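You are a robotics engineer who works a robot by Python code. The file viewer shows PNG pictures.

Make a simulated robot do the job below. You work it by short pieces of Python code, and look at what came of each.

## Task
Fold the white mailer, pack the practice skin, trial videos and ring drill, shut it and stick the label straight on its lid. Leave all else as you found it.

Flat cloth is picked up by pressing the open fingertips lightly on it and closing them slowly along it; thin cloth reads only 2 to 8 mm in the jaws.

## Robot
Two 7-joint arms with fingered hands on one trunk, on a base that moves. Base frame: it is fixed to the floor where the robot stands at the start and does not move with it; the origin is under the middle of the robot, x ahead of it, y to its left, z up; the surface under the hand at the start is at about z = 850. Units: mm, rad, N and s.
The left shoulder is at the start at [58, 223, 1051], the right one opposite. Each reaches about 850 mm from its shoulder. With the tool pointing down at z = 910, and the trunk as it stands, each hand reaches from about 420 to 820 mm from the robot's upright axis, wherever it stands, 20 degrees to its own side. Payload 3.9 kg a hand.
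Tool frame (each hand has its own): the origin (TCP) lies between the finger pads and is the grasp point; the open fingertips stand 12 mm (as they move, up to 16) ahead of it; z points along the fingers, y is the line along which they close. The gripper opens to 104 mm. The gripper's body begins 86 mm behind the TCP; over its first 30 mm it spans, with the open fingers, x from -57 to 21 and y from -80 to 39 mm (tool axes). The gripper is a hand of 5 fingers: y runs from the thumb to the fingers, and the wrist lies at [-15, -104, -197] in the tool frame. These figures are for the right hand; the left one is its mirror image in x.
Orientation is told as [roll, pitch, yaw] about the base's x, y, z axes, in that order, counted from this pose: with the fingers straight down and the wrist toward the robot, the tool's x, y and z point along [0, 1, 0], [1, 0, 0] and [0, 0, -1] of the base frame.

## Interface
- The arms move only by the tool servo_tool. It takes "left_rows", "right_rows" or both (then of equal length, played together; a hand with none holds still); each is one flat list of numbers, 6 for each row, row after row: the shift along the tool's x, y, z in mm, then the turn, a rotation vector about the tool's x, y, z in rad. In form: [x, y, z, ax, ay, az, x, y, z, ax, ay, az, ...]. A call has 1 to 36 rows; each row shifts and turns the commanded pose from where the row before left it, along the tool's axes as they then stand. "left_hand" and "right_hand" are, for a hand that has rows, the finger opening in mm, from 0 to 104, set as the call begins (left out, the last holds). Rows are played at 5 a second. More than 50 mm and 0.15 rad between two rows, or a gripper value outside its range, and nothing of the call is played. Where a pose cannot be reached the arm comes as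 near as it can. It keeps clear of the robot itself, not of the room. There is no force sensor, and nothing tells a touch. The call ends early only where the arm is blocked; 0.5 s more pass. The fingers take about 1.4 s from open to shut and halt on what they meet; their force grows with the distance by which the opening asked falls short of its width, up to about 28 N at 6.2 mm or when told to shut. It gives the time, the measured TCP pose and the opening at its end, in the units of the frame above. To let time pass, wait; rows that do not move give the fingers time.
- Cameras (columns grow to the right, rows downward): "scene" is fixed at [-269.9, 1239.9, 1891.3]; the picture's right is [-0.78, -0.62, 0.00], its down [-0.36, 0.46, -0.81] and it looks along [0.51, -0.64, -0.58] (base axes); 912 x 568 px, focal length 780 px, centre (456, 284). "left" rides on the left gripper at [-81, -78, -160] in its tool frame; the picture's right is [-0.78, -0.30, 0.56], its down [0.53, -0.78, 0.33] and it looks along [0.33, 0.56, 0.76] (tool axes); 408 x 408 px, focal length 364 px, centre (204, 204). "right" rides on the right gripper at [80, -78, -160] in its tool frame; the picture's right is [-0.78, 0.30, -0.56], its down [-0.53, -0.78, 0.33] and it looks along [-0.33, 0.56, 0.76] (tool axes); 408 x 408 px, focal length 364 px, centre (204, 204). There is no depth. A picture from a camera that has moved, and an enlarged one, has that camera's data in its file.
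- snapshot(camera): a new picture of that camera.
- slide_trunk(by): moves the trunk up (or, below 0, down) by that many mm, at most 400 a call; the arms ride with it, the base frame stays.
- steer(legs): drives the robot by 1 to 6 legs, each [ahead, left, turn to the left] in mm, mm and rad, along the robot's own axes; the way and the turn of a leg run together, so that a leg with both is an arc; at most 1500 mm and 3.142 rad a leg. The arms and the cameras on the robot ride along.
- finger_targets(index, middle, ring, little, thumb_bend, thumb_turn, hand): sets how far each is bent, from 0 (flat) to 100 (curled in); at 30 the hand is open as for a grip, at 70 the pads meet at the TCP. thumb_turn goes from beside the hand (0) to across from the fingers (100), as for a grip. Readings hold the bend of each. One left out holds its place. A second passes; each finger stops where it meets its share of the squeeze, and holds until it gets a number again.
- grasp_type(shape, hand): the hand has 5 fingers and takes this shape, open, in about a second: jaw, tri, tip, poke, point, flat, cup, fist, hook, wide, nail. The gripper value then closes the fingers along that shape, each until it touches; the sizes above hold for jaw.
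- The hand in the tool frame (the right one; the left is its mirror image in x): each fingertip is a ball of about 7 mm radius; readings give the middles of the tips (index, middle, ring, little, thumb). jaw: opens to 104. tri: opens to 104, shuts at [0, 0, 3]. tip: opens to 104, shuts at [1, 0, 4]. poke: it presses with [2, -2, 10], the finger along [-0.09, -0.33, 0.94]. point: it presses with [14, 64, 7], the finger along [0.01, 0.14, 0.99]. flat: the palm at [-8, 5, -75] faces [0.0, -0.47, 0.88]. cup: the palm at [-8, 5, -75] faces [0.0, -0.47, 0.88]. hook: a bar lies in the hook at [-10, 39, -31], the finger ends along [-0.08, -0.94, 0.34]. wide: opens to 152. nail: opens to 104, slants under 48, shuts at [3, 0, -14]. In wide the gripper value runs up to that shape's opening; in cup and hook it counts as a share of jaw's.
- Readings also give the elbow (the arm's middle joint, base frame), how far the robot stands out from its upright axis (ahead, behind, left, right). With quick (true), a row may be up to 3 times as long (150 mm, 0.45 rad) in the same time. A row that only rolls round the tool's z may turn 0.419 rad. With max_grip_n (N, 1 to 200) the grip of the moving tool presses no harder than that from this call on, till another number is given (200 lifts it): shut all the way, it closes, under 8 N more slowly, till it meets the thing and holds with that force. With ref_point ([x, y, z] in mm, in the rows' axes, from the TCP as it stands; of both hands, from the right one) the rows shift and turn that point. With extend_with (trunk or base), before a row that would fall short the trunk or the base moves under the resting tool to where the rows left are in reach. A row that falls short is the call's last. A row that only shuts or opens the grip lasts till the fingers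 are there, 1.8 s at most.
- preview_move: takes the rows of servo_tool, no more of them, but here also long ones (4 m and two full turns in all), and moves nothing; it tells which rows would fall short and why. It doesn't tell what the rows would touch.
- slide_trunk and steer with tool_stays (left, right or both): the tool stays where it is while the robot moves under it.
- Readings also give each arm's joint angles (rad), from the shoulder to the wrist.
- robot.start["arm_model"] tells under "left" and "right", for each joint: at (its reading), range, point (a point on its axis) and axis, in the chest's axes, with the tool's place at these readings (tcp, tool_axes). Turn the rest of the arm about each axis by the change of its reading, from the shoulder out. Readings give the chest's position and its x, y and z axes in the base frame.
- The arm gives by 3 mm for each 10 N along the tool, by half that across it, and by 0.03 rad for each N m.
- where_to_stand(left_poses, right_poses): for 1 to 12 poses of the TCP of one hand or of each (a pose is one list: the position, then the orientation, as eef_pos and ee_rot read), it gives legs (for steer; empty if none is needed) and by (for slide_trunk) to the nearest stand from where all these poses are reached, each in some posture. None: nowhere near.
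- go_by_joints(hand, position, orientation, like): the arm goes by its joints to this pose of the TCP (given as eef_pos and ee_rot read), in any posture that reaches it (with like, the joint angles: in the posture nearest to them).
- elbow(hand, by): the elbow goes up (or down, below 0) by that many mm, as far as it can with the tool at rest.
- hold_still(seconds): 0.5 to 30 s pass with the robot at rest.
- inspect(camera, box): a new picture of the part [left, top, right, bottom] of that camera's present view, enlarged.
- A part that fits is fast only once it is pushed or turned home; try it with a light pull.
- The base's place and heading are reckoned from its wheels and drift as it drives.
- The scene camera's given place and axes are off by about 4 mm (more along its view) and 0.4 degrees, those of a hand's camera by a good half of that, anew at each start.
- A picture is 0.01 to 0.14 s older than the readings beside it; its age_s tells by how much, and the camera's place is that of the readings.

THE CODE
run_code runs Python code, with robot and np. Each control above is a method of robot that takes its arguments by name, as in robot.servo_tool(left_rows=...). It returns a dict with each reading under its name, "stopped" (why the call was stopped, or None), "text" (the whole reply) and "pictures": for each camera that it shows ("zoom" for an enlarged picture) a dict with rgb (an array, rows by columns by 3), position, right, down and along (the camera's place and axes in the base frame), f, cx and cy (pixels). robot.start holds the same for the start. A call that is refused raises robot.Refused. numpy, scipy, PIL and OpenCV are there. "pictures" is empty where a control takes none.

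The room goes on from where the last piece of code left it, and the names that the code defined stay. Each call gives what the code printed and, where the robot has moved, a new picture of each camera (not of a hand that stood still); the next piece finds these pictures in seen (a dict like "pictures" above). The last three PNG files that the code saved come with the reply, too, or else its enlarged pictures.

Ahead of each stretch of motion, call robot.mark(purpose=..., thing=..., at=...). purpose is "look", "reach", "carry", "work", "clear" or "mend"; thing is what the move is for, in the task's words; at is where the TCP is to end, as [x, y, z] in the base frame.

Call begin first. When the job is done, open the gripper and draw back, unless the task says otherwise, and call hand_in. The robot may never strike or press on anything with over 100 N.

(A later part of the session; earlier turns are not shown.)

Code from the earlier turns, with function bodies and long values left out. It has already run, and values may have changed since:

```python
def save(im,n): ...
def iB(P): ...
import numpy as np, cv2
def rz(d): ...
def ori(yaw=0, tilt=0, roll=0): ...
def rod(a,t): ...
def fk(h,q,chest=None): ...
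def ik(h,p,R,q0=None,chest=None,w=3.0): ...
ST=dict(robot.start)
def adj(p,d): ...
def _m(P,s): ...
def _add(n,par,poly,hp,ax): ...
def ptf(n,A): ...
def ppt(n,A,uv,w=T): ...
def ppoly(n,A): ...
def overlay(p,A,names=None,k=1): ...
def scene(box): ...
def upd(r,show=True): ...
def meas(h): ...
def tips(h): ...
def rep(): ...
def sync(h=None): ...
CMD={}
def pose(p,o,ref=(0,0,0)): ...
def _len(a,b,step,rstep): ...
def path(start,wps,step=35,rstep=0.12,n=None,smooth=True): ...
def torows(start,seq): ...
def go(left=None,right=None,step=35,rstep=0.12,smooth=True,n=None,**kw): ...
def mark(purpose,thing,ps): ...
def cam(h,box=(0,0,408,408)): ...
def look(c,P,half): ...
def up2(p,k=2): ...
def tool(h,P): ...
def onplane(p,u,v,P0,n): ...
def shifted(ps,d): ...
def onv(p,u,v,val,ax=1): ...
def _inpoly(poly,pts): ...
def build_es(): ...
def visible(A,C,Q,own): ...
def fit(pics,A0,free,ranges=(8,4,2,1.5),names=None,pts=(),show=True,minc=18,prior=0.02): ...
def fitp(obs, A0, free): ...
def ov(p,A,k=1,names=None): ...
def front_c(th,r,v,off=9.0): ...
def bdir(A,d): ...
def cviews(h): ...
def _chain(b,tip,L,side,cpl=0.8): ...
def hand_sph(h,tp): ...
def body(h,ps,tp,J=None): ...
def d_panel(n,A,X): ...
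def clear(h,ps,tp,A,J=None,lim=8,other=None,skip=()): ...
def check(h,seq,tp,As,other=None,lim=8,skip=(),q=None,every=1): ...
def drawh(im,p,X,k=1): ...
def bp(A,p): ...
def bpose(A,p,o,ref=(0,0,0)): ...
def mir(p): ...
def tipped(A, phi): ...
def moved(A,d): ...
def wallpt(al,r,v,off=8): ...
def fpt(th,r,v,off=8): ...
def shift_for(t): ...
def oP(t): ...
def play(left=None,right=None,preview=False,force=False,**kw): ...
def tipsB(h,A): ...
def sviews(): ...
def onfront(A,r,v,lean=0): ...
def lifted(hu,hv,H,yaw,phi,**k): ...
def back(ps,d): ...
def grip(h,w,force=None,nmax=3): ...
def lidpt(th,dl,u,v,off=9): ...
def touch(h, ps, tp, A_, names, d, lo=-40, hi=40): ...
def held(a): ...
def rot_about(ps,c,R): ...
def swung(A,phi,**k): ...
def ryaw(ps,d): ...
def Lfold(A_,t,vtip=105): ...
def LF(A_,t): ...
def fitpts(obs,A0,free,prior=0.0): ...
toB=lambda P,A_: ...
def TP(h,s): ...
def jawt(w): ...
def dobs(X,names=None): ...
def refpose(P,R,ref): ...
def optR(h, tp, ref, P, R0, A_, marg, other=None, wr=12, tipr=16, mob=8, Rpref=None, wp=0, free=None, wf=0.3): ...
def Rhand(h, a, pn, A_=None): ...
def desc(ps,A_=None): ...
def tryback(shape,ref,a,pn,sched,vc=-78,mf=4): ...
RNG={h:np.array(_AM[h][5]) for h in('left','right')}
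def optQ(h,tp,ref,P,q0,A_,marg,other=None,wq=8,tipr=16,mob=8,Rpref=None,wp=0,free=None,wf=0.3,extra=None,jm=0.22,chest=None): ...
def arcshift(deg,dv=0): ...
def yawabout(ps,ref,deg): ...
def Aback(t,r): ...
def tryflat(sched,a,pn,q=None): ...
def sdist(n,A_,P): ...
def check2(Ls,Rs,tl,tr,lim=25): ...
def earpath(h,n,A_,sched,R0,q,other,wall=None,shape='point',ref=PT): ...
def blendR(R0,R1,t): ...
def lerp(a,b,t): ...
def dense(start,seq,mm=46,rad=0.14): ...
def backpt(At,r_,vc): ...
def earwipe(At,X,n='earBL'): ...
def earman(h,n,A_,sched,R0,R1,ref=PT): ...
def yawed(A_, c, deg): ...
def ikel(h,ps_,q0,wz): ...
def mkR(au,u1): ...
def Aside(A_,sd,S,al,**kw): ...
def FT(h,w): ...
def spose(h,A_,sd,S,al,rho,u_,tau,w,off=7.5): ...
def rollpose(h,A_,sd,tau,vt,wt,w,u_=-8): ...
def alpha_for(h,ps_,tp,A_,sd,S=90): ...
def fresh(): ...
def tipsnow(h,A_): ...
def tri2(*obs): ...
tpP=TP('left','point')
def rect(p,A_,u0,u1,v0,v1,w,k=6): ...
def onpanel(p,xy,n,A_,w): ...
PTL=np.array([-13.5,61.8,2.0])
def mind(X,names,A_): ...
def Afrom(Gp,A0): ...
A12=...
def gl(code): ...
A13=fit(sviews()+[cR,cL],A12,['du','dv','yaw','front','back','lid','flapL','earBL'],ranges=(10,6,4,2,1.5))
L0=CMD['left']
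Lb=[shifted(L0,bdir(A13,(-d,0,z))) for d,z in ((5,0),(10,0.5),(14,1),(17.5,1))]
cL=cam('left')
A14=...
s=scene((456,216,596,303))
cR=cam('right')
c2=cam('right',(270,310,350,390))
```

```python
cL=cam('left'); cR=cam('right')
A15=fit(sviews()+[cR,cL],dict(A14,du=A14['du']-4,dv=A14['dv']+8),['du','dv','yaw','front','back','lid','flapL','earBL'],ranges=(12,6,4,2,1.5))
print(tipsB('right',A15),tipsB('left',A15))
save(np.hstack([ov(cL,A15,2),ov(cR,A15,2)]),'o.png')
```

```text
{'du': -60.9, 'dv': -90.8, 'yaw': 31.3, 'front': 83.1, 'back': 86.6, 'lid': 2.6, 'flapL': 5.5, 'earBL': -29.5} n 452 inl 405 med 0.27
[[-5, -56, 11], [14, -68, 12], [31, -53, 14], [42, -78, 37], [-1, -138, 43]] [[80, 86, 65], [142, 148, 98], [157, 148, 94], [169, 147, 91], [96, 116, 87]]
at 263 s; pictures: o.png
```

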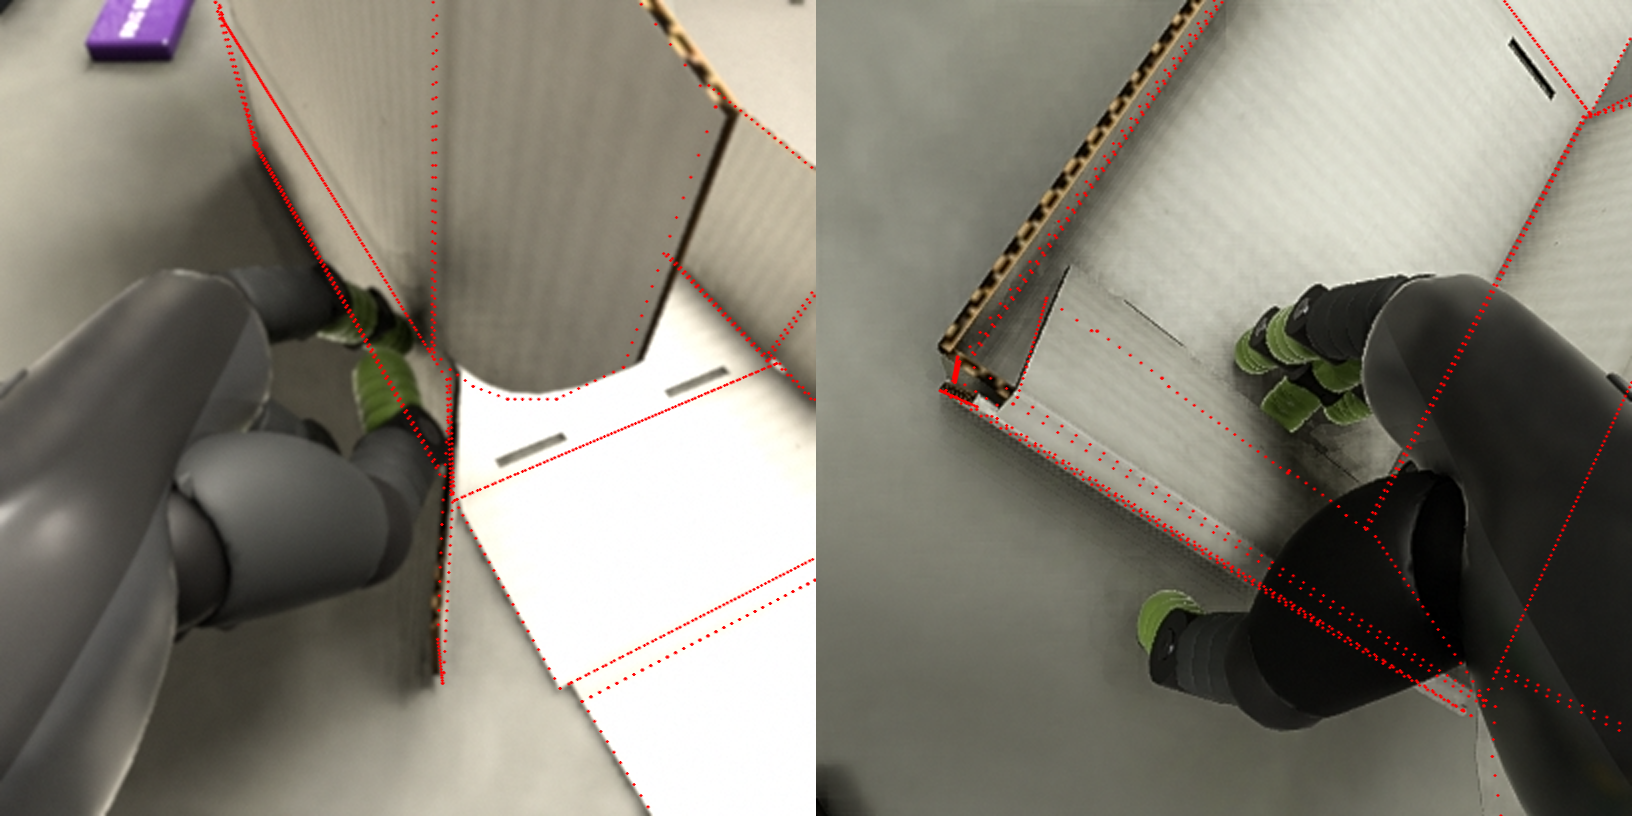

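```python
play(left=[shifted(CMD['left'],bdir(A15,(-3.5,0,0)))])
play(right=[shifted(CMD['right'],(0,0,-1.5))],max_grip_n=9)
upd(robot.finger_targets(hand='right',thumb_bend=77))
print(ST['right_bend'],ST['right_fingertips'],tipsB('right',A15))
cL=cam('left'); cR=cam('right')
A16=fit(sviews()+[cR,cL],dict(A15,back=90,lid=1),['du','dv','yaw','front','back','lid'],ranges=(12,6,4,2,1.5))
print(tipsB('right',A16),tipsB('left',A16))
save(cv2.resize(cR['rgb'],None,fx=2,fy=2,interpolation=cv2.INTER_CUBIC),'r0.png')
```

```text
NOTE ["left joints allow a turn about the tool's z of: [0.873, -3.142]"]
t 264.1
left [-53.7  86.6  57.5] point 0.2  err [-1.   2.   1.9] [ 0.2 -0.2  0.1] q [ 0.96  0.59 -0.8   1.23  1.79 -1.55 -0.51] elb [-266.  330.  177.]
right [  -0.7 -188.3   36.3] fingers 66.2  err [1.3 1.4 5.9] [1.3 0.4 0.7] q [ 1.16  0.42 -1.09  1.35  1.32 -1.61 -1.33] elb [-220. -404.  218.]
NOTE ["right joints allow a turn about the tool's z of: [3.491, -2.094]"]
t 264.8
left [-52.5  84.5  56.4] point 96.2  err [ 0.3 -0.1  0.8] [ 0.3 -0.1  0.2] q [ 0.96  0.59 -0.8   1.23  1.79 -1.54 -0.5 ] elb [-268.  330.  183.]
right [  -1.7 -186.3   35.5] fingers 63.8  err [0.2 3.5 6.6] [1.5 0.6 0.8] q [ 1.16  0.42 -1.09  1.35  1.32 -1.61 -1.33] elb [-221. -403.  216.]
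t 266.1
left [-52.3  84.3  56.8] point 96.2  err [ 0.4 -0.3  1.2] [ 0.3 -0.1  0.2] q [ 0.96  0.59 -0.8   1.23  1.79 -1.54 -0.5 ] elb [-266.  329.  182.]
right [   0.7 -187.5   35.6] fingers 57.9  err [2.7 2.2 6.7] [1.3 0.6 0.7] q [ 1.16  0.42 -1.09  1.35  1.32 -1.62 -1.33] elb [-221. -403.  216.]
[27.0, 34.0, 25.0, 50.0, 68.0, 100.0] [[5.8, 63.5, 0.9], [-11.8, 53.1, 4.4], [-29.5, 66.6, -2.8], [-43.2, 35.1, -12.3], [3.0, -8.8, 1.6]] [[-2, -57, 9], [15, -68, 11], [33, -52, 14], [45, -77, 36], [-1, -123, 37]]
{'du': -61.2, 'dv': -91.2, 'yaw': 31.4, 'front': 83.3, 'back': 88.4, 'lid': 4.2} n 453 inl 371 med 0.42
[[-2, -57, 9], [16, -67, 11], [33, -52, 14], [45, -77, 36], [0, -123, 37]] [[80, 86, 65], [141, 147, 98], [156, 147, 95], [168, 146, 91], [95, 114, 87]]
at 266 s; pictures: scene, right, r0.png
```

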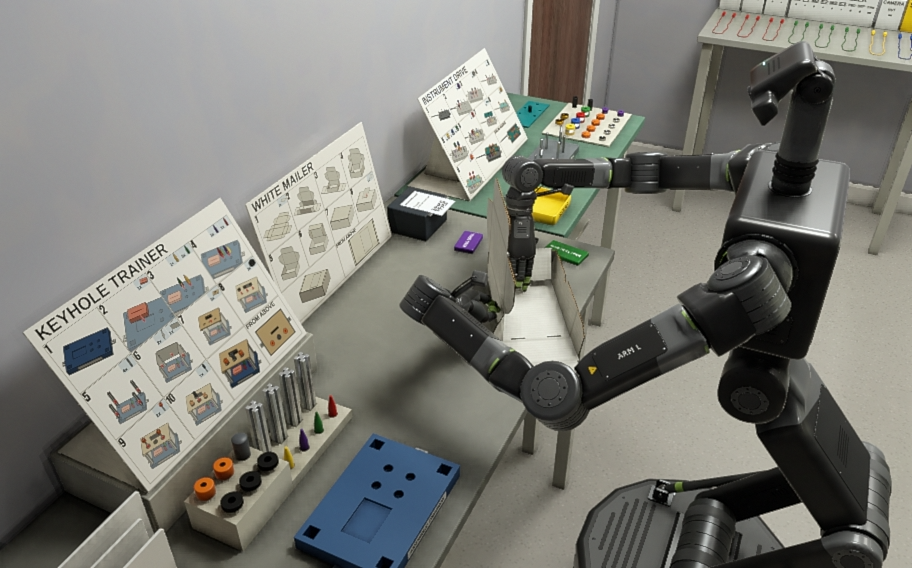

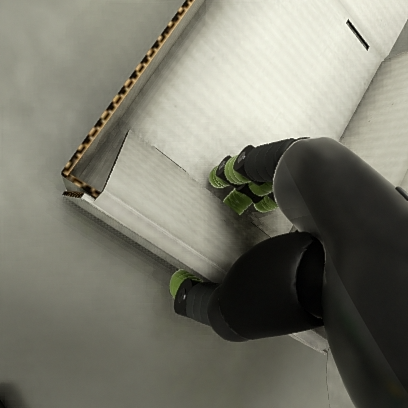

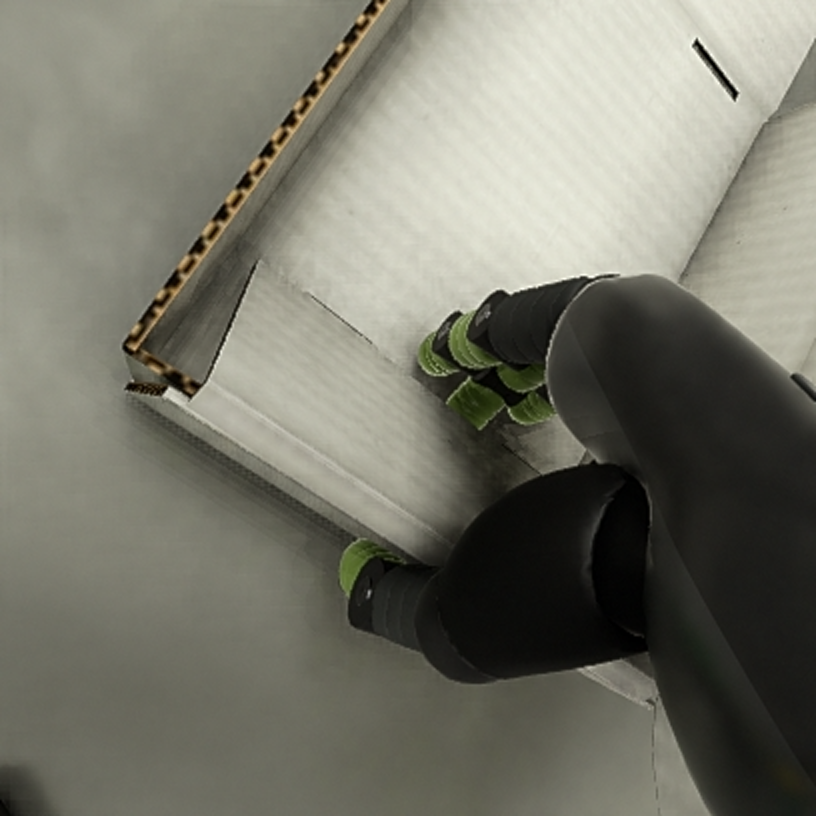

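```python
A16.update(back=90,lid=1.5,sideR=91,ridgeR=50,innerR=100)
qR=np.array(ST['right_joint angles']); qL=np.array(ST['left_joint angles'])
Rm=meas('right'); _,_,JR=ik('right',Rm[0],Rm[1],q0=qR)
XR=body('right',Rm,np.array(ST['right_fingertips']),JR)
def hd(Xa,Xb): return float((np.linalg.norm(Xa[:,None,:3]-Xb[None,:,:3],axis=2)-Xa[:,None,3]-Xb[None,:,3]).min())
rg=np.array(RNG['left'])
Af=dict(A16,front=90,ridgeR=90,innerR=90)
res=[]
for yaw in range(-100,11,10):
  for tilt in (0,10,20,30,40):
    for roll in (-40,-30,-20,-10,0,10,20,30):
        ps=bpose(A16,(-52,-111,81),(yaw,tilt,roll),PTL)
        q,e,J=ik('left',ps[0],ps[1],q0=np.array([0.87,0.64,-0.93,2.37,0.82,-1.63,0.7]))
        if e>1.5: continue
        X=body('left',ps,tpP,J); tipc=iB(ps[0]+ps[1]@PTL); m=np.linalg.norm(X[:,:3]-tipc,axis=1)>22
        d=min(mind(X[m],['front','earFL','lid','flapL'],Af).values())
        res.append((round(hd(X,XR)),round(d),yaw,tilt,roll,round(float(-ps[1][2,2]),2),round(float(np.min(np.minimum(q-rg[:,0],rg[:,1]-q))),2),np.round(q,2).tolist()))
ok=[r_ for r_ in res if r_[0]>=8 and r_[1]>=6]
ok.sort(key=lambda r_:-r_[5])
for r_ in ok[:30]: print(r_)
print(len(res),max(r_[0] for r_ in res))
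```

```text
(15, 26, -70, 0, 0, 1.0, 0.61, [1.21, 0.21, -1.34, 1.8, 0.76, -1.35, 0.84])
(18, 27, -60, 0, 0, 1.0, 0.56, [1.28, 0.16, -1.43, 1.81, 0.71, -1.43, 1.1])
(19, 25, -50, 0, 0, 1.0, 0.5, [1.37, 0.09, -1.53, 1.8, 0.72, -1.5, 1.36])
(21, 26, -40, 0, 0, 1.0, 0.41, [1.46, 0.01, -1.62, 1.75, 0.77, -1.56, 1.6])
(14, 29, -30, 0, 0, 1.0, 0.32, [1.53, -0.09, -1.69, 1.67, 0.86, -1.62, 1.81])
(11, 25, -80, 0, 10, 0.98, 0.6, [1.25, 0.2, -1.38, 1.8, 0.74, -1.34, 0.64])
(10, 26, -70, 0, -10, 0.98, 0.66, [1.11, 0.26, -1.22, 1.78, 0.83, -1.27, 0.76])
(20, 26, -70, 0, 10, 0.98, 0.55, [1.32, 0.15, -1.47, 1.8, 0.7, -1.43, 0.9])
(17, 17, -70, 10, 0, 0.98, 0.6, [1.02, 0.26, -1.26, 1.91, 0.49, -1.29, 0.81])
(13, 25, -60, 0, -10, 0.98, 0.63, [1.14, 0.23, -1.29, 1.83, 0.72, -1.34, 1.04])
(24, 27, -60, 0, 10, 0.98, 0.48, [1.41, 0.08, -1.57, 1.78, 0.73, -1.5, 1.16])
(24, 17, -60, 10, 0, 0.98, 0.58, [1.08, 0.2, -1.36, 1.92, 0.39, -1.42, 1.07])
(15, 21, -50, 0, -10, 0.98, 0.58, [1.2, 0.18, -1.38, 1.85, 0.65, -1.43, 1.31])
(23, 28, -50, 0, 10, 0.98, 0.39, [1.5, -0.01, -1.66, 1.73, 0.8, -1.57, 1.39])
(24, 15, -50, 10, 0, 0.98, 0.46, [1.19, 0.12, -1.49, 1.89, 0.39, -1.55, 1.35])
(17, 21, -40, 0, -10, 0.98, 0.5, [1.29, 0.11, -1.48, 1.83, 0.64, -1.51, 1.57])
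(20, 28, -40, 0, 10, 0.98, 0.29, [1.57, -0.11, -1.72, 1.65, 0.89, -1.62, 1.58])
(24, 18, -40, 10, 0, 0.98, 0.36, [1.34, 0.01, -1.63, 1.83, 0.48, -1.65, 1.64])
(19, 24, -30, 0, -10, 0.98, 0.42, [1.38, 0.03, -1.58, 1.78, 0.69, -1.58, 1.82])
(25, 22, -30, 10, 0, 0.98, 0.29, [1.45, -0.11, -1.73, 1.73, 0.62, -1.71, 1.87])
(10, 28, -20, 0, -10, 0.98, 0.33, [1.45, -0.07, -1.65, 1.71, 0.76, -1.65, 2.03])
(9, 26, -20, 10, 0, 0.98, 0.02, [0.81, -0.27, -1.21, 1.61, -0.18, -1.99, 1.3])
(10, 16, -80, 10, 10, 0.97, 0.61, [1.06, 0.27, -1.28, 1.9, 0.51, -1.25, 0.58])
(14, 17, -70, 10, -10, 0.97, 0.62, [0.94, 0.29, -1.15, 1.89, 0.58, -1.19, 0.77])
(20, 16, -70, 10, 10, 0.97, 0.6, [1.11, 0.21, -1.38, 1.91, 0.41, -1.39, 0.84])
(18, 15, -60, 10, -10, 0.97, 0.58, [0.96, 0.24, -1.23, 1.93, 0.42, -1.31, 1.03])
(26, 20, -60, 10, 10, 0.97, 0.49, [1.22, 0.13, -1.5, 1.89, 0.4, -1.52, 1.11])
(21, 11, -50, 10, -10, 0.97, 0.55, [1.01, 0.18, -1.33, 1.93, 0.32, -1.45, 1.29])
(26, 19, -50, 10, 10, 0.97, 0.39, [1.36, 0.03, -1.64, 1.83, 0.49, -1.62, 1.4])
(23, 13, -40, 10, -10, 0.97, 0.42, [1.11, 0.1, -1.45, 1.9, 0.3, -1.59, 1.55])
397 30
at 266 s; pictures: none, as the robot has not moved
```

```python
oB=(-97,0,-35)
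Lf=bpose(A16,(-96,-85,60),(-55,0,0),PTL)
mark('reach','front wall of the mailer',Lf)
w1=bpose(A16,(100,112,76),oB,PTL)
La=path(CMD['left'],[w1],n=2)
check('left',La,tpP,A16,lim=6,q=qL)
play(left=La)
cL=cam('left'); cR=cam('right')
A17=fit(sviews()+[cR,cL],A16,['du','dv','yaw','front','back','lid'],ranges=(12,6,4,2,1.5))
```

```text
0  [ 1.1  0.7 -1.   1.2  2.  -1.5 -0.6] elb [-265.  348.  211.] 
1  [ 1.1  0.7 -1.1  1.2  2.  -1.5 -0.6] elb [-266.  358.  225.] 
NOTE ["left joints allow a turn about the tool's z of: [0.698, -3.142]"]
t 267.0
left [-50.1 117.9  69.2] point 96.2  err [-1.5  0.1 -0.7] [ 0.2  0.1 -0.2] q [ 0.98  0.63 -0.77  1.2   1.81 -1.6  -0.54] elb [-270.  343.  191.]
right [   0.9 -187.8   35.5] fingers 56.6  err [2.9 2.  6.6] [1.3 0.5 0.7] q [ 1.16  0.42 -1.09  1.35  1.32 -1.62 -1.33] elb [-221. -403.  216.]
{'du': -60.7, 'dv': -91.1, 'yaw': 31.5, 'front': 83.1, 'back': 80.4, 'lid': 15.9} n 399 inl 298 med 0.48
at 267 s; pictures: scene, left, 862_zoom.png, 863_zoom.png, 864_zoom.png
```

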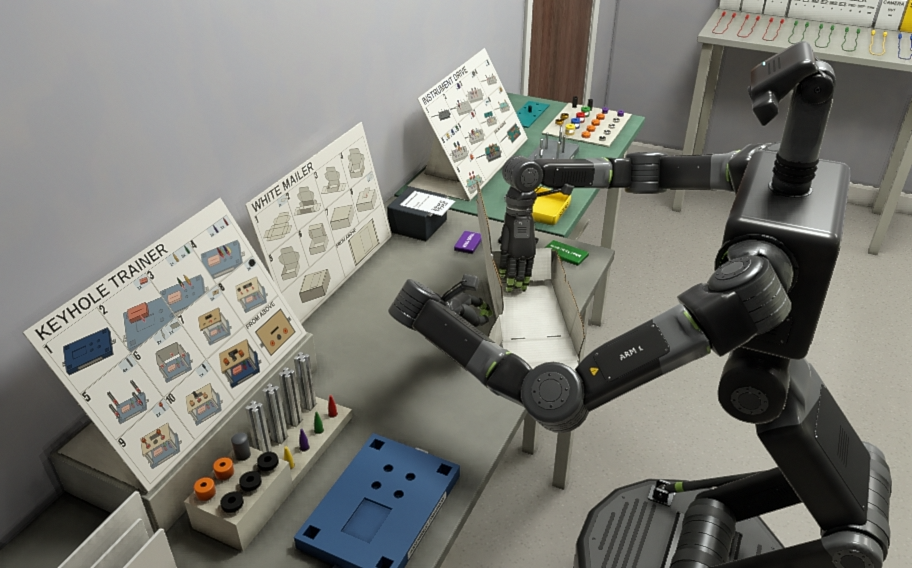

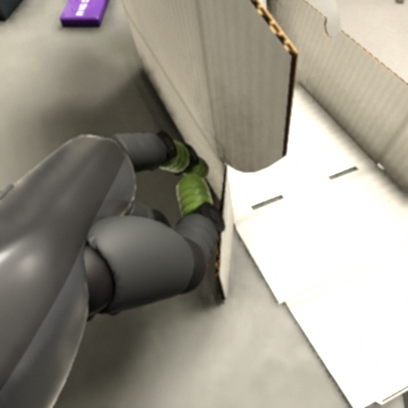

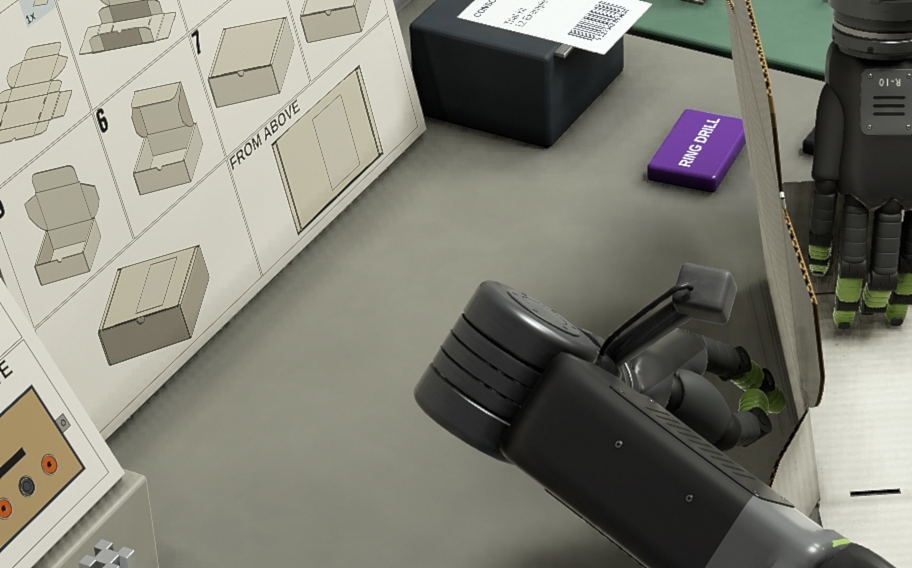

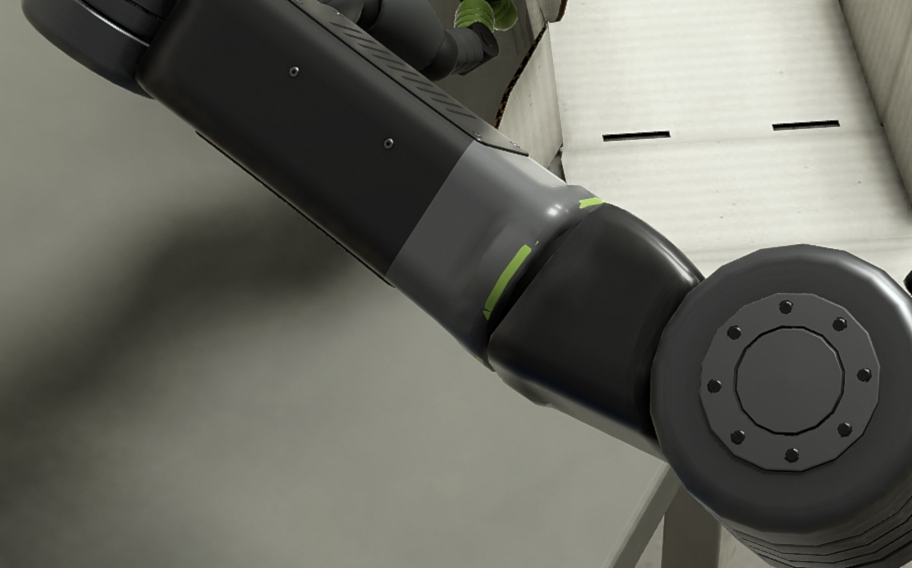

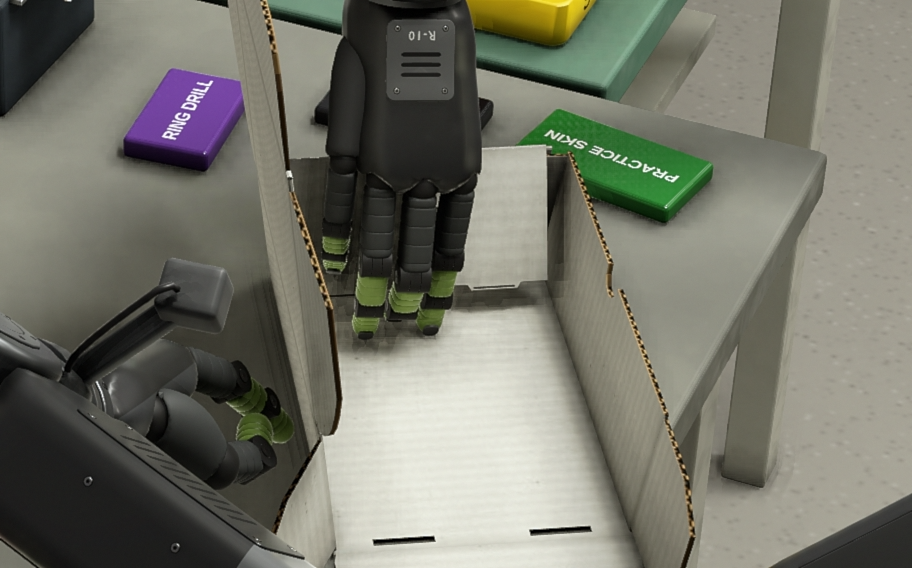

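```python
A17=fit(sviews()+[cR,cL],dict(A16,back=82,lid=0),['du','dv','yaw','front','back','lid','earBL','flapL'],ranges=(8,4,2,1.5))
A17.update(lid=0,back=82)
def bk(al): return 90-np.degrees(np.arctan(4.2/(64.5*np.sin(np.radians(max(-al,29))))))
oE=(-92,24,-12)
pre=[bpose(A17,(124,168,82),(-96,8,-28),PTL),bpose(A17,(112,205,58),(-94,18,-18),PTL),bpose(A17,(82,197,36),oE,PTL),bpose(A17,(80,172,29),oE,PTL)]
La=path(CMD['left'],pre,step=26)
qL=np.array(ST['left_joint angles'])
check('left',La,tpP,A17,lim=12,q=qL)
als=[-29,-40,-52,-64,-76,-86]
AsE=[dict(A17,earBL=a_,back=bk(a_)) for a_ in als]
Lb=[pose(ppt('earBL',A_,(99+i*0.8,163),8.4),(A17['yaw']-92,24-i*2,-12-i*2),PTL) for i,A_ in enumerate(AsE)]
print([np.round(toB(iB(x[0]+x[1]@PTL),A17)).tolist() for x in Lb])
check('left',Lb,tpP,AsE,lim=12,q=qL)
```

```text
{'du': -60.0, 'dv': -90.5, 'yaw': 31.3, 'front': 82.1, 'back': 81.2, 'lid': 2.1, 'earBL': -28.5, 'flapL': 5.8} n 574 inl 452 med 0.38
0  [ 1.   0.8 -0.9  1.2  2.  -1.5 -0.6] elb [-287.  373.  214.] 
1  [ 1.   0.9 -0.9  1.3  2.  -1.4 -0.7] elb [-309.  394.  216.] 
2  [ 0.9  0.9 -0.8  1.4  2.  -1.4 -0.7] elb [-335.  410.  208.] 
3  [ 0.7  1.  -0.6  1.5  2.  -1.3 -0.8] elb [-371.  421.  191.] 
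4  [ 0.4  1.  -0.4  1.6  1.9 -1.2 -0.8] elb [-407.  422.  169.] 
5  [ 0.2  0.9 -0.2  1.7  1.9 -1.2 -0.9] elb [-437.  414.  144.] 
6  [ 0.1  0.8 -0.1  1.7  1.8 -1.1 -0.9] elb [-459.  400.  121.] 
7  [ 0.2  0.8 -0.2  1.7  1.7 -1.1 -0.9] elb [-446.  386.  109.] 
[[93.0, 160.0, 27.0], [101.0, 156.0, 27.0], [110.0, 149.0, 28.0], [117.0, 141.0, 29.0], [122.0, 131.0, 29.0], [124.0, 123.0, 30.0]]
0  [ 0.3  0.8 -0.3  1.7  1.7 -1.1 -0.9] elb [-429.  385.  114.] idx-earBL:-0
1  [ 0.3  0.8 -0.3  1.6  1.7 -1.1 -0.8] elb [-413.  382.  116.] idx-earBL:-1
2  [ 0.4  0.8 -0.3  1.6  1.7 -1.2 -0.8] elb [-395.  379.  121.] idx-earBL:-0
3  [ 0.5  0.8 -0.4  1.5  1.7 -1.2 -0.8] elb [-377.  377.  129.] idx-earBL:0
4  [ 0.6  0.7 -0.5  1.5  1.7 -1.2 -0.7] elb [-358.  374.  137.] idx-earBL:0
5  [ 0.6  0.7 -0.6  1.4  1.7 -1.2 -0.7] elb [-342.  370.  145.] idx-earBL:0
at 267 s; pictures: 866_zoom.png, 867_zoom.png, 868_zoom.png
```

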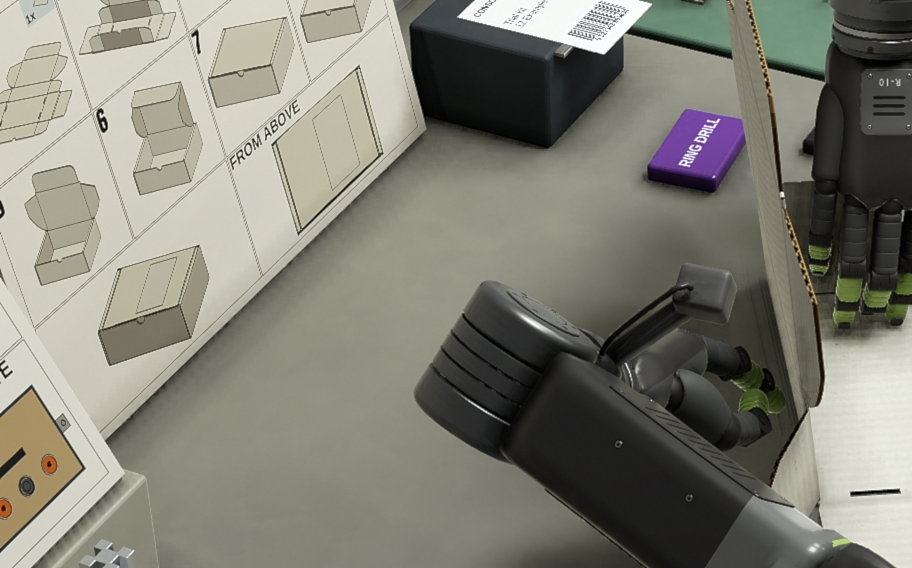

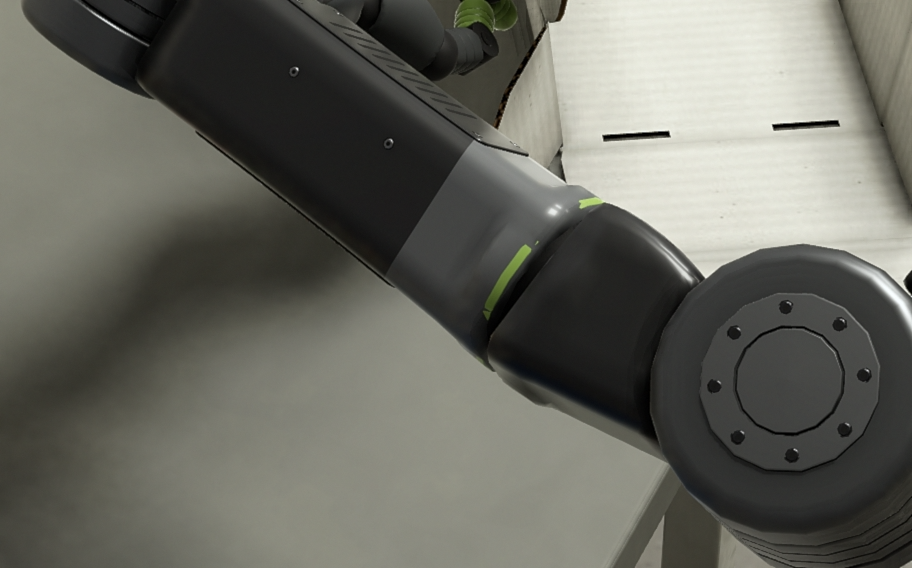

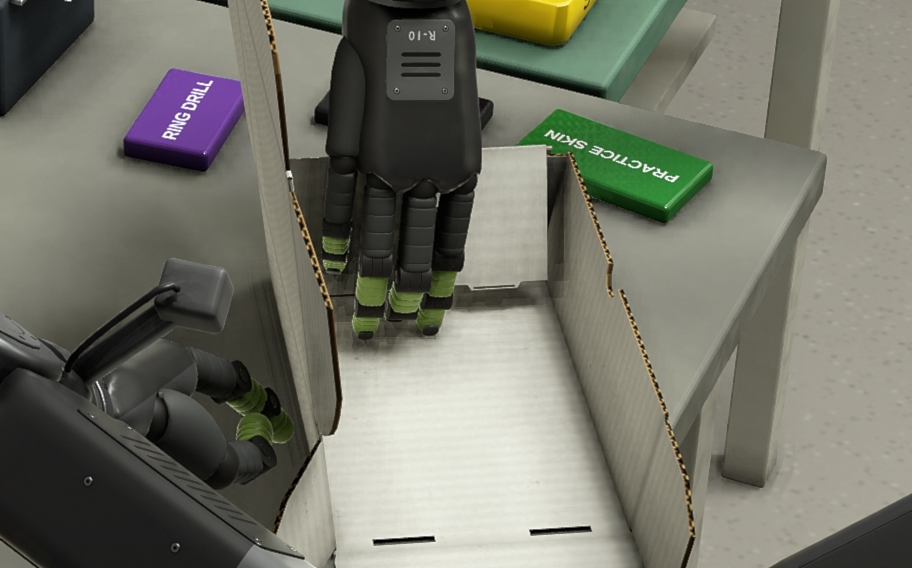

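```python
mark('mend','back-left ear of the mailer',Lb[-1])
play(left=dense(CMD['left'],La+Lb))
cL=cam('left'); cR=cam('right')
A18=fit(sviews()+[cR,cL],dict(A17,back=86,earBL=-84),['du','dv','yaw','front','back','lid','earBL'],ranges=(10,6,4,2,1.5))
s=scene((436,166,636,391)); save(ov(s,A18),'s0.png'); save(np.hstack([ov(cL,A18,2),ov(cR,A18,2)]),'o.png')
print(tipsB('right',A18),tipsB('left',A18))
```

```text
NOTE ["left joints allow a turn about the tool's z of: [2.094, -3.665]"]
t 270.3
left [-42.8 137.   15.4] point 0.0  err [-2.2  1.6  2.6] [ 0.2  0.  -0.4] q [ 0.68  0.79 -0.66  1.42  1.81 -1.18 -0.72] elb [-341.  381.  163.]
right [   0.3 -188.1   36.2] fingers 53.9  err [2.3 1.6 7.3] [1.2 0.3 0.1] q [ 1.16  0.42 -1.09  1.35  1.31 -1.61 -1.32] elb [-218. -405.  219.]
{'du': -57.6, 'dv': -87.1, 'yaw': 30.2, 'front': 83.5, 'back': 98.7, 'lid': -14.8, 'earBL': -85.6} n 109 inl 67 med 0.69
[[-2, -61, 10], [11, -68, 12], [29, -54, 14], [44, -81, 38], [-5, -123, 37]] [[117, 125, 35], [156, 207, 62], [171, 209, 61], [184, 211, 60], [121, 162, 52]]
at 270 s; pictures: scene, left, s0.png, o.png
```

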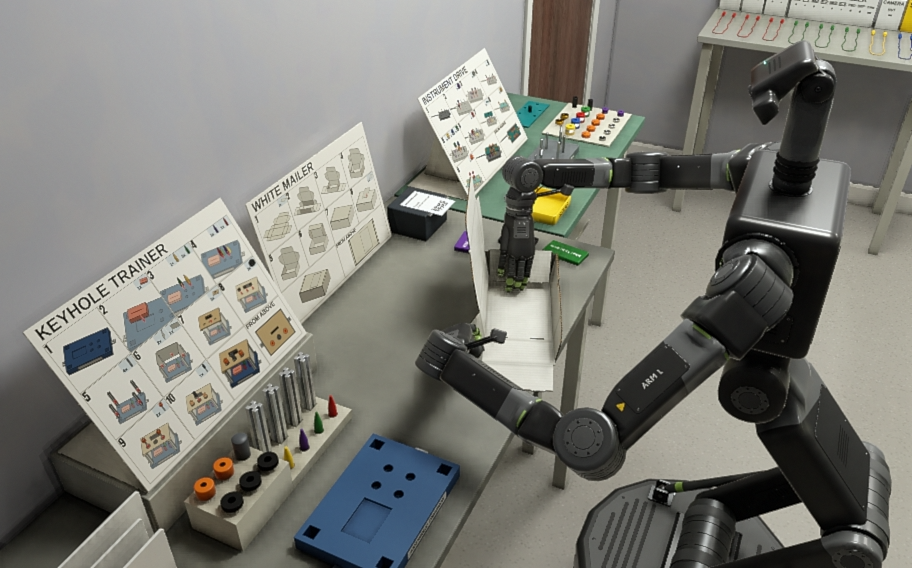

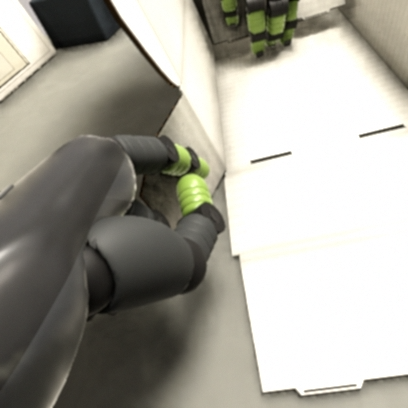

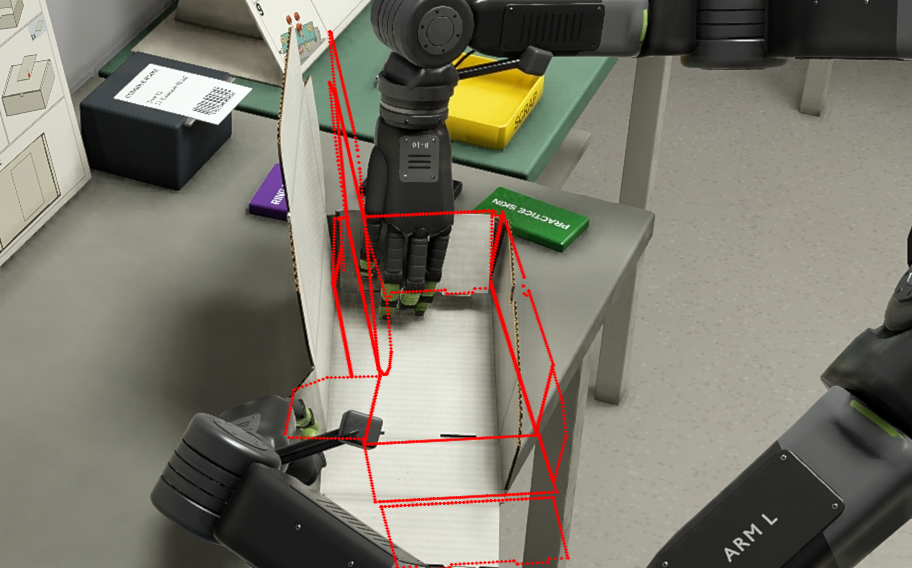

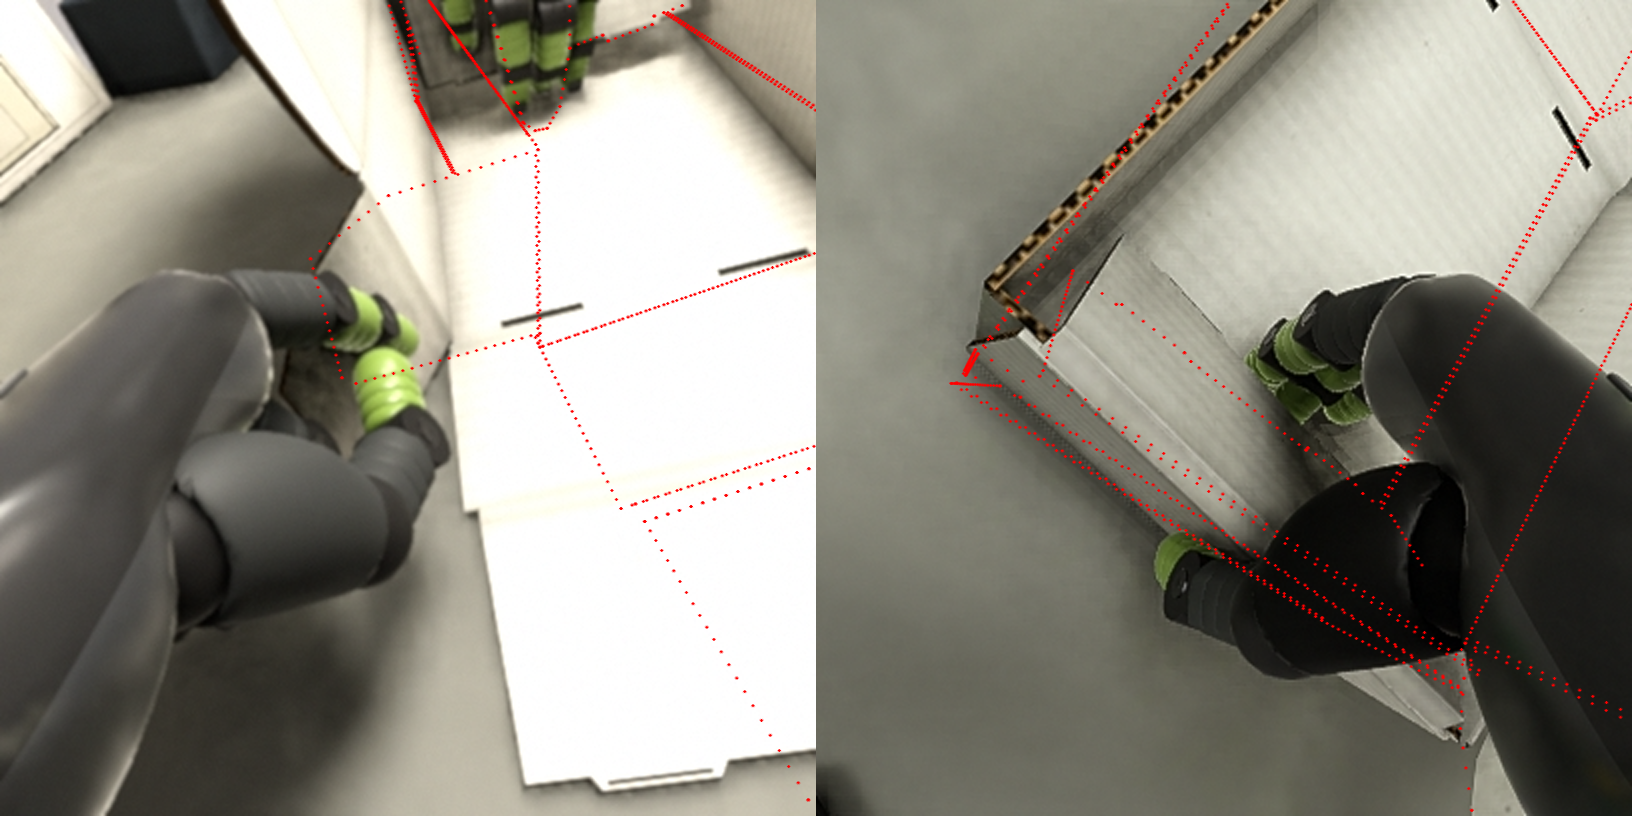

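```python
A0_=yawed(A17,(-2,-57,0),-9)
sv_=sviews()
for ea in (-35,-50):
    A18=fit(sv_+[cR,cL],dict(A0_,back=82,earBL=ea,flapL=3),['du','dv','yaw','front','back','lid','earBL','flapL'],ranges=(14,10,6,4,2,1.5))
s=scene((436,166,636,391)); save(ov(s,A18),'s0.png'); save(np.hstack([ov(cL,A18,2),ov(cR,A18,2)]),'o.png')
print(tipsB('right',A18),tipsB('left',A18))
```

```text
{'du': -44.4, 'dv': -81.5, 'yaw': 21.8, 'front': 81.9, 'back': 80.4, 'lid': 0.9, 'earBL': -28.3, 'flapL': 5.5} n 587 inl 511 med 0.29
{'du': -44.4, 'dv': -81.4, 'yaw': 21.8, 'front': 81.9, 'back': 80.4, 'lid': 0.8, 'earBL': -43.7, 'flapL': 5.5} n 575 inl 489 med 0.29
[[-8, -61, 10], [6, -66, 12], [22, -49, 14], [40, -74, 38], [-1, -123, 37]] [[83, 140, 35], [110, 227, 62], [125, 231, 61], [137, 235, 60], [81, 178, 52]]
at 270 s; pictures: s0.png, o.png
```

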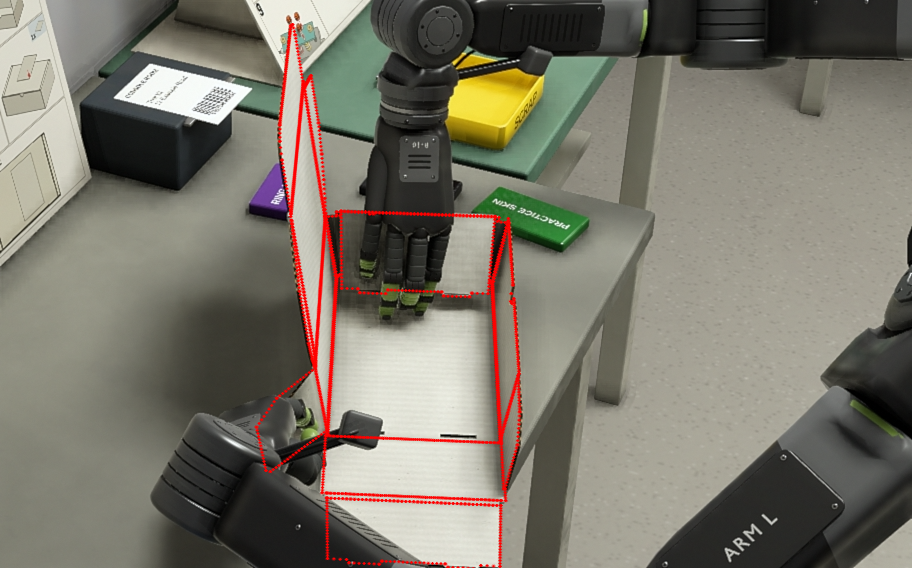

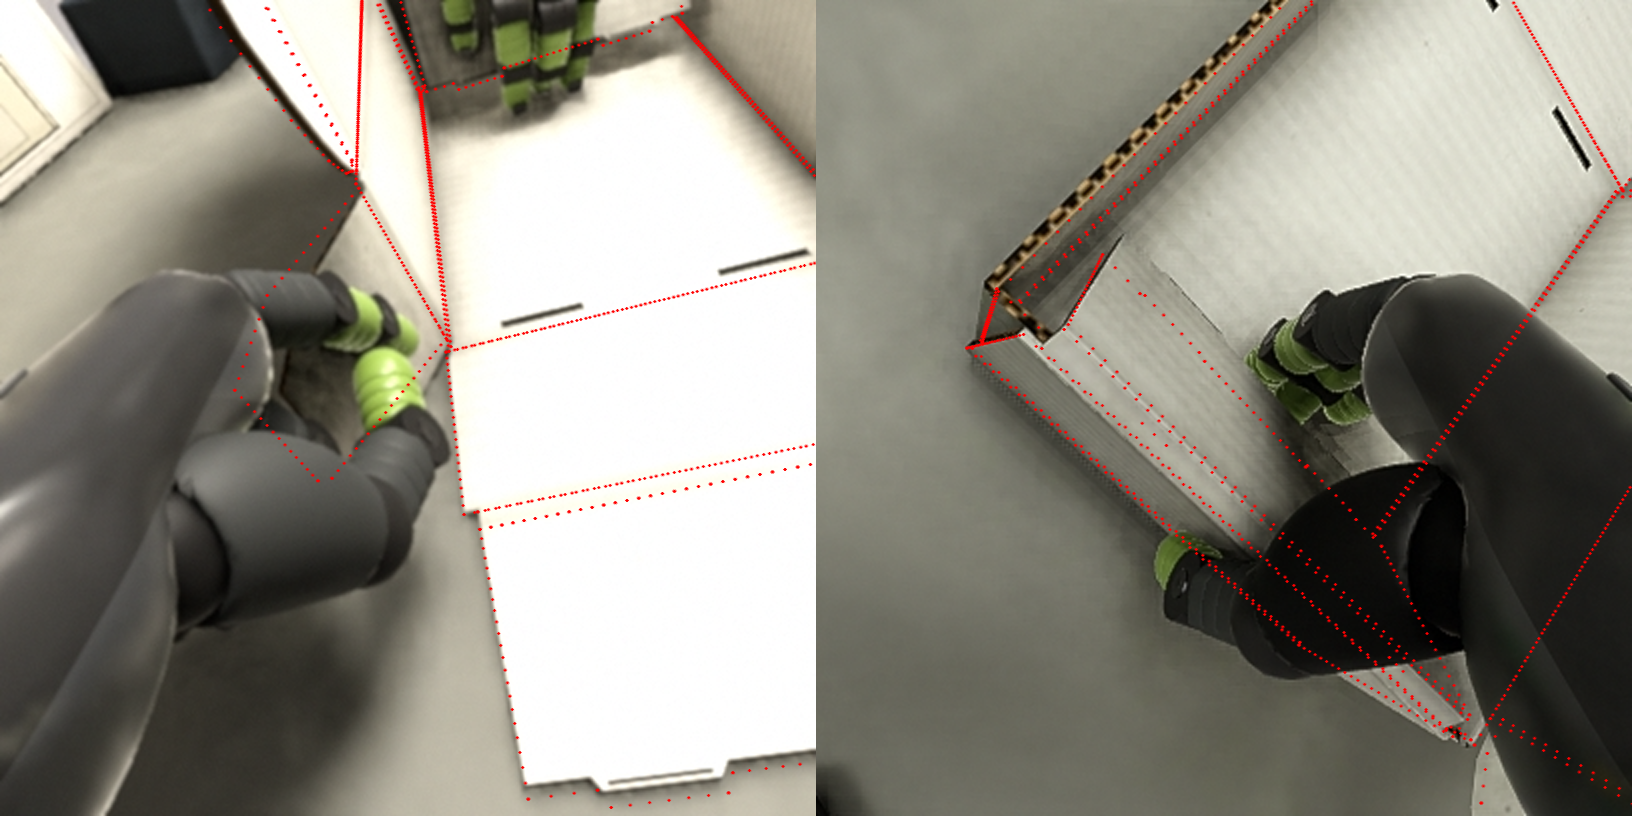

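```python
A18.update(earBL=-33,back=81.5,lid=0)
fresh(); tpR=np.array(ST['right_fingertips']); print(tpR)
qR=np.array(ST['right_joint angles']); qL=np.array(ST['left_joint angles'])
Pi_=iB(CMD['right'][0]+CMD['right'][1]@tpR[0])
yR=A12['yaw']+91
for roll in (-4,3,5):
    ps=pose(Pi_,(yR,-25,roll),tpR[0])
    q,e,J=ik('right',ps[0],ps[1],q0=qR); X=body('right',ps,tpR,J)
    print(roll,np.round(q,2),[np.round(toB(iB(ps[0]+ps[1]@t),A18),1).tolist() for t in tpR],{k:round(v) for k,v in mind(X,['lid','flapR','back','tuck'],dict(A18,back=86.5,lid=0)).items()})
als=[-33,-42,-53,-64,-75,-85]
AsE=[dict(A18,earBL=a_,back=bk(a_)) for a_ in als]
Lb=[pose(ppt('earBL',A_,(102+i*0.8,165),8.4),(A18['yaw']-88,18-i*1.5,-20),PTL) for i,A_ in enumerate(AsE)]
Lpre=pose(ppt('earBL',AsE[0],(102,160),12),(A18['yaw']-86,17,-21),PTL)
check('left',[Lpre]+Lb,tpP,[AsE[0]]+AsE,lim=12,q=qL)
```

```text
[[  2.1  61.2   1.3]
 [-11.1  53.9   3.5]
 [-29.5  66.6  -2.8]
 [-45.2  31.9 -12.6]
 [  4.3  -6.8   1.7]]
-4 [ 1.34  0.47 -1.43  1.35  1.52 -1.41 -1.28] [[-10.4, -62.3, 1.7], [3.8, -67.5, 3.8], [19.4, -50.4, 5.4], [37.9, -74.9, 30.0], [-4.0, -123.9, 29.9]] {'lid': 32, 'flapR': 39, 'back': 27, 'tuck': 41}
3 [ 1.4   0.37 -1.51  1.18  1.62 -1.49 -1.33] [[-10.4, -62.3, 1.7], [3.9, -67.5, 2.1], [19.6, -50.4, 1.5], [40.9, -74.4, 24.2], [-0.6, -123.3, 30.2]] {'lid': 19, 'flapR': 18, 'back': 24, 'tuck': 11}
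5 [ 1.41  0.34 -1.53  1.12  1.64 -1.51 -1.34] [[-10.4, -62.3, 1.7], [3.9, -67.5, 1.7], [19.6, -50.4, 0.4], [41.7, -74.3, 22.5], [0.4, -123.1, 30.2]] {'lid': 12, 'flapR': 12, 'back': 23, 'tuck': 3}
0  [ 0.7  0.8 -0.6  1.3  1.8 -1.3 -0.9] elb [-342.  377.  153.] idx-earBL:0
1  [ 0.7  0.7 -0.6  1.3  1.9 -1.3 -0.9] elb [-335.  371.  152.] idx-earBL:-3
2  [ 0.7  0.7 -0.6  1.2  1.8 -1.3 -0.9] elb [-324.  367.  158.] idx-earBL:-3
3  [ 0.8  0.7 -0.7  1.2  1.8 -1.3 -0.9] elb [-311.  362.  165.] idx-earBL:-2
4  [ 0.8  0.7 -0.7  1.1  1.8 -1.3 -0.9] elb [-299.  356.  173.] idx-earBL:-1
5  [ 0.9  0.7 -0.8  1.1  1.8 -1.3 -0.9] elb [-287.  350.  180.] idx-earBL:-0
6  [ 0.9  0.6 -0.8  1.1  1.8 -1.3 -0.9] elb [-277.  344.  186.] idx-earBL:0
at 270 s; pictures: scene
```

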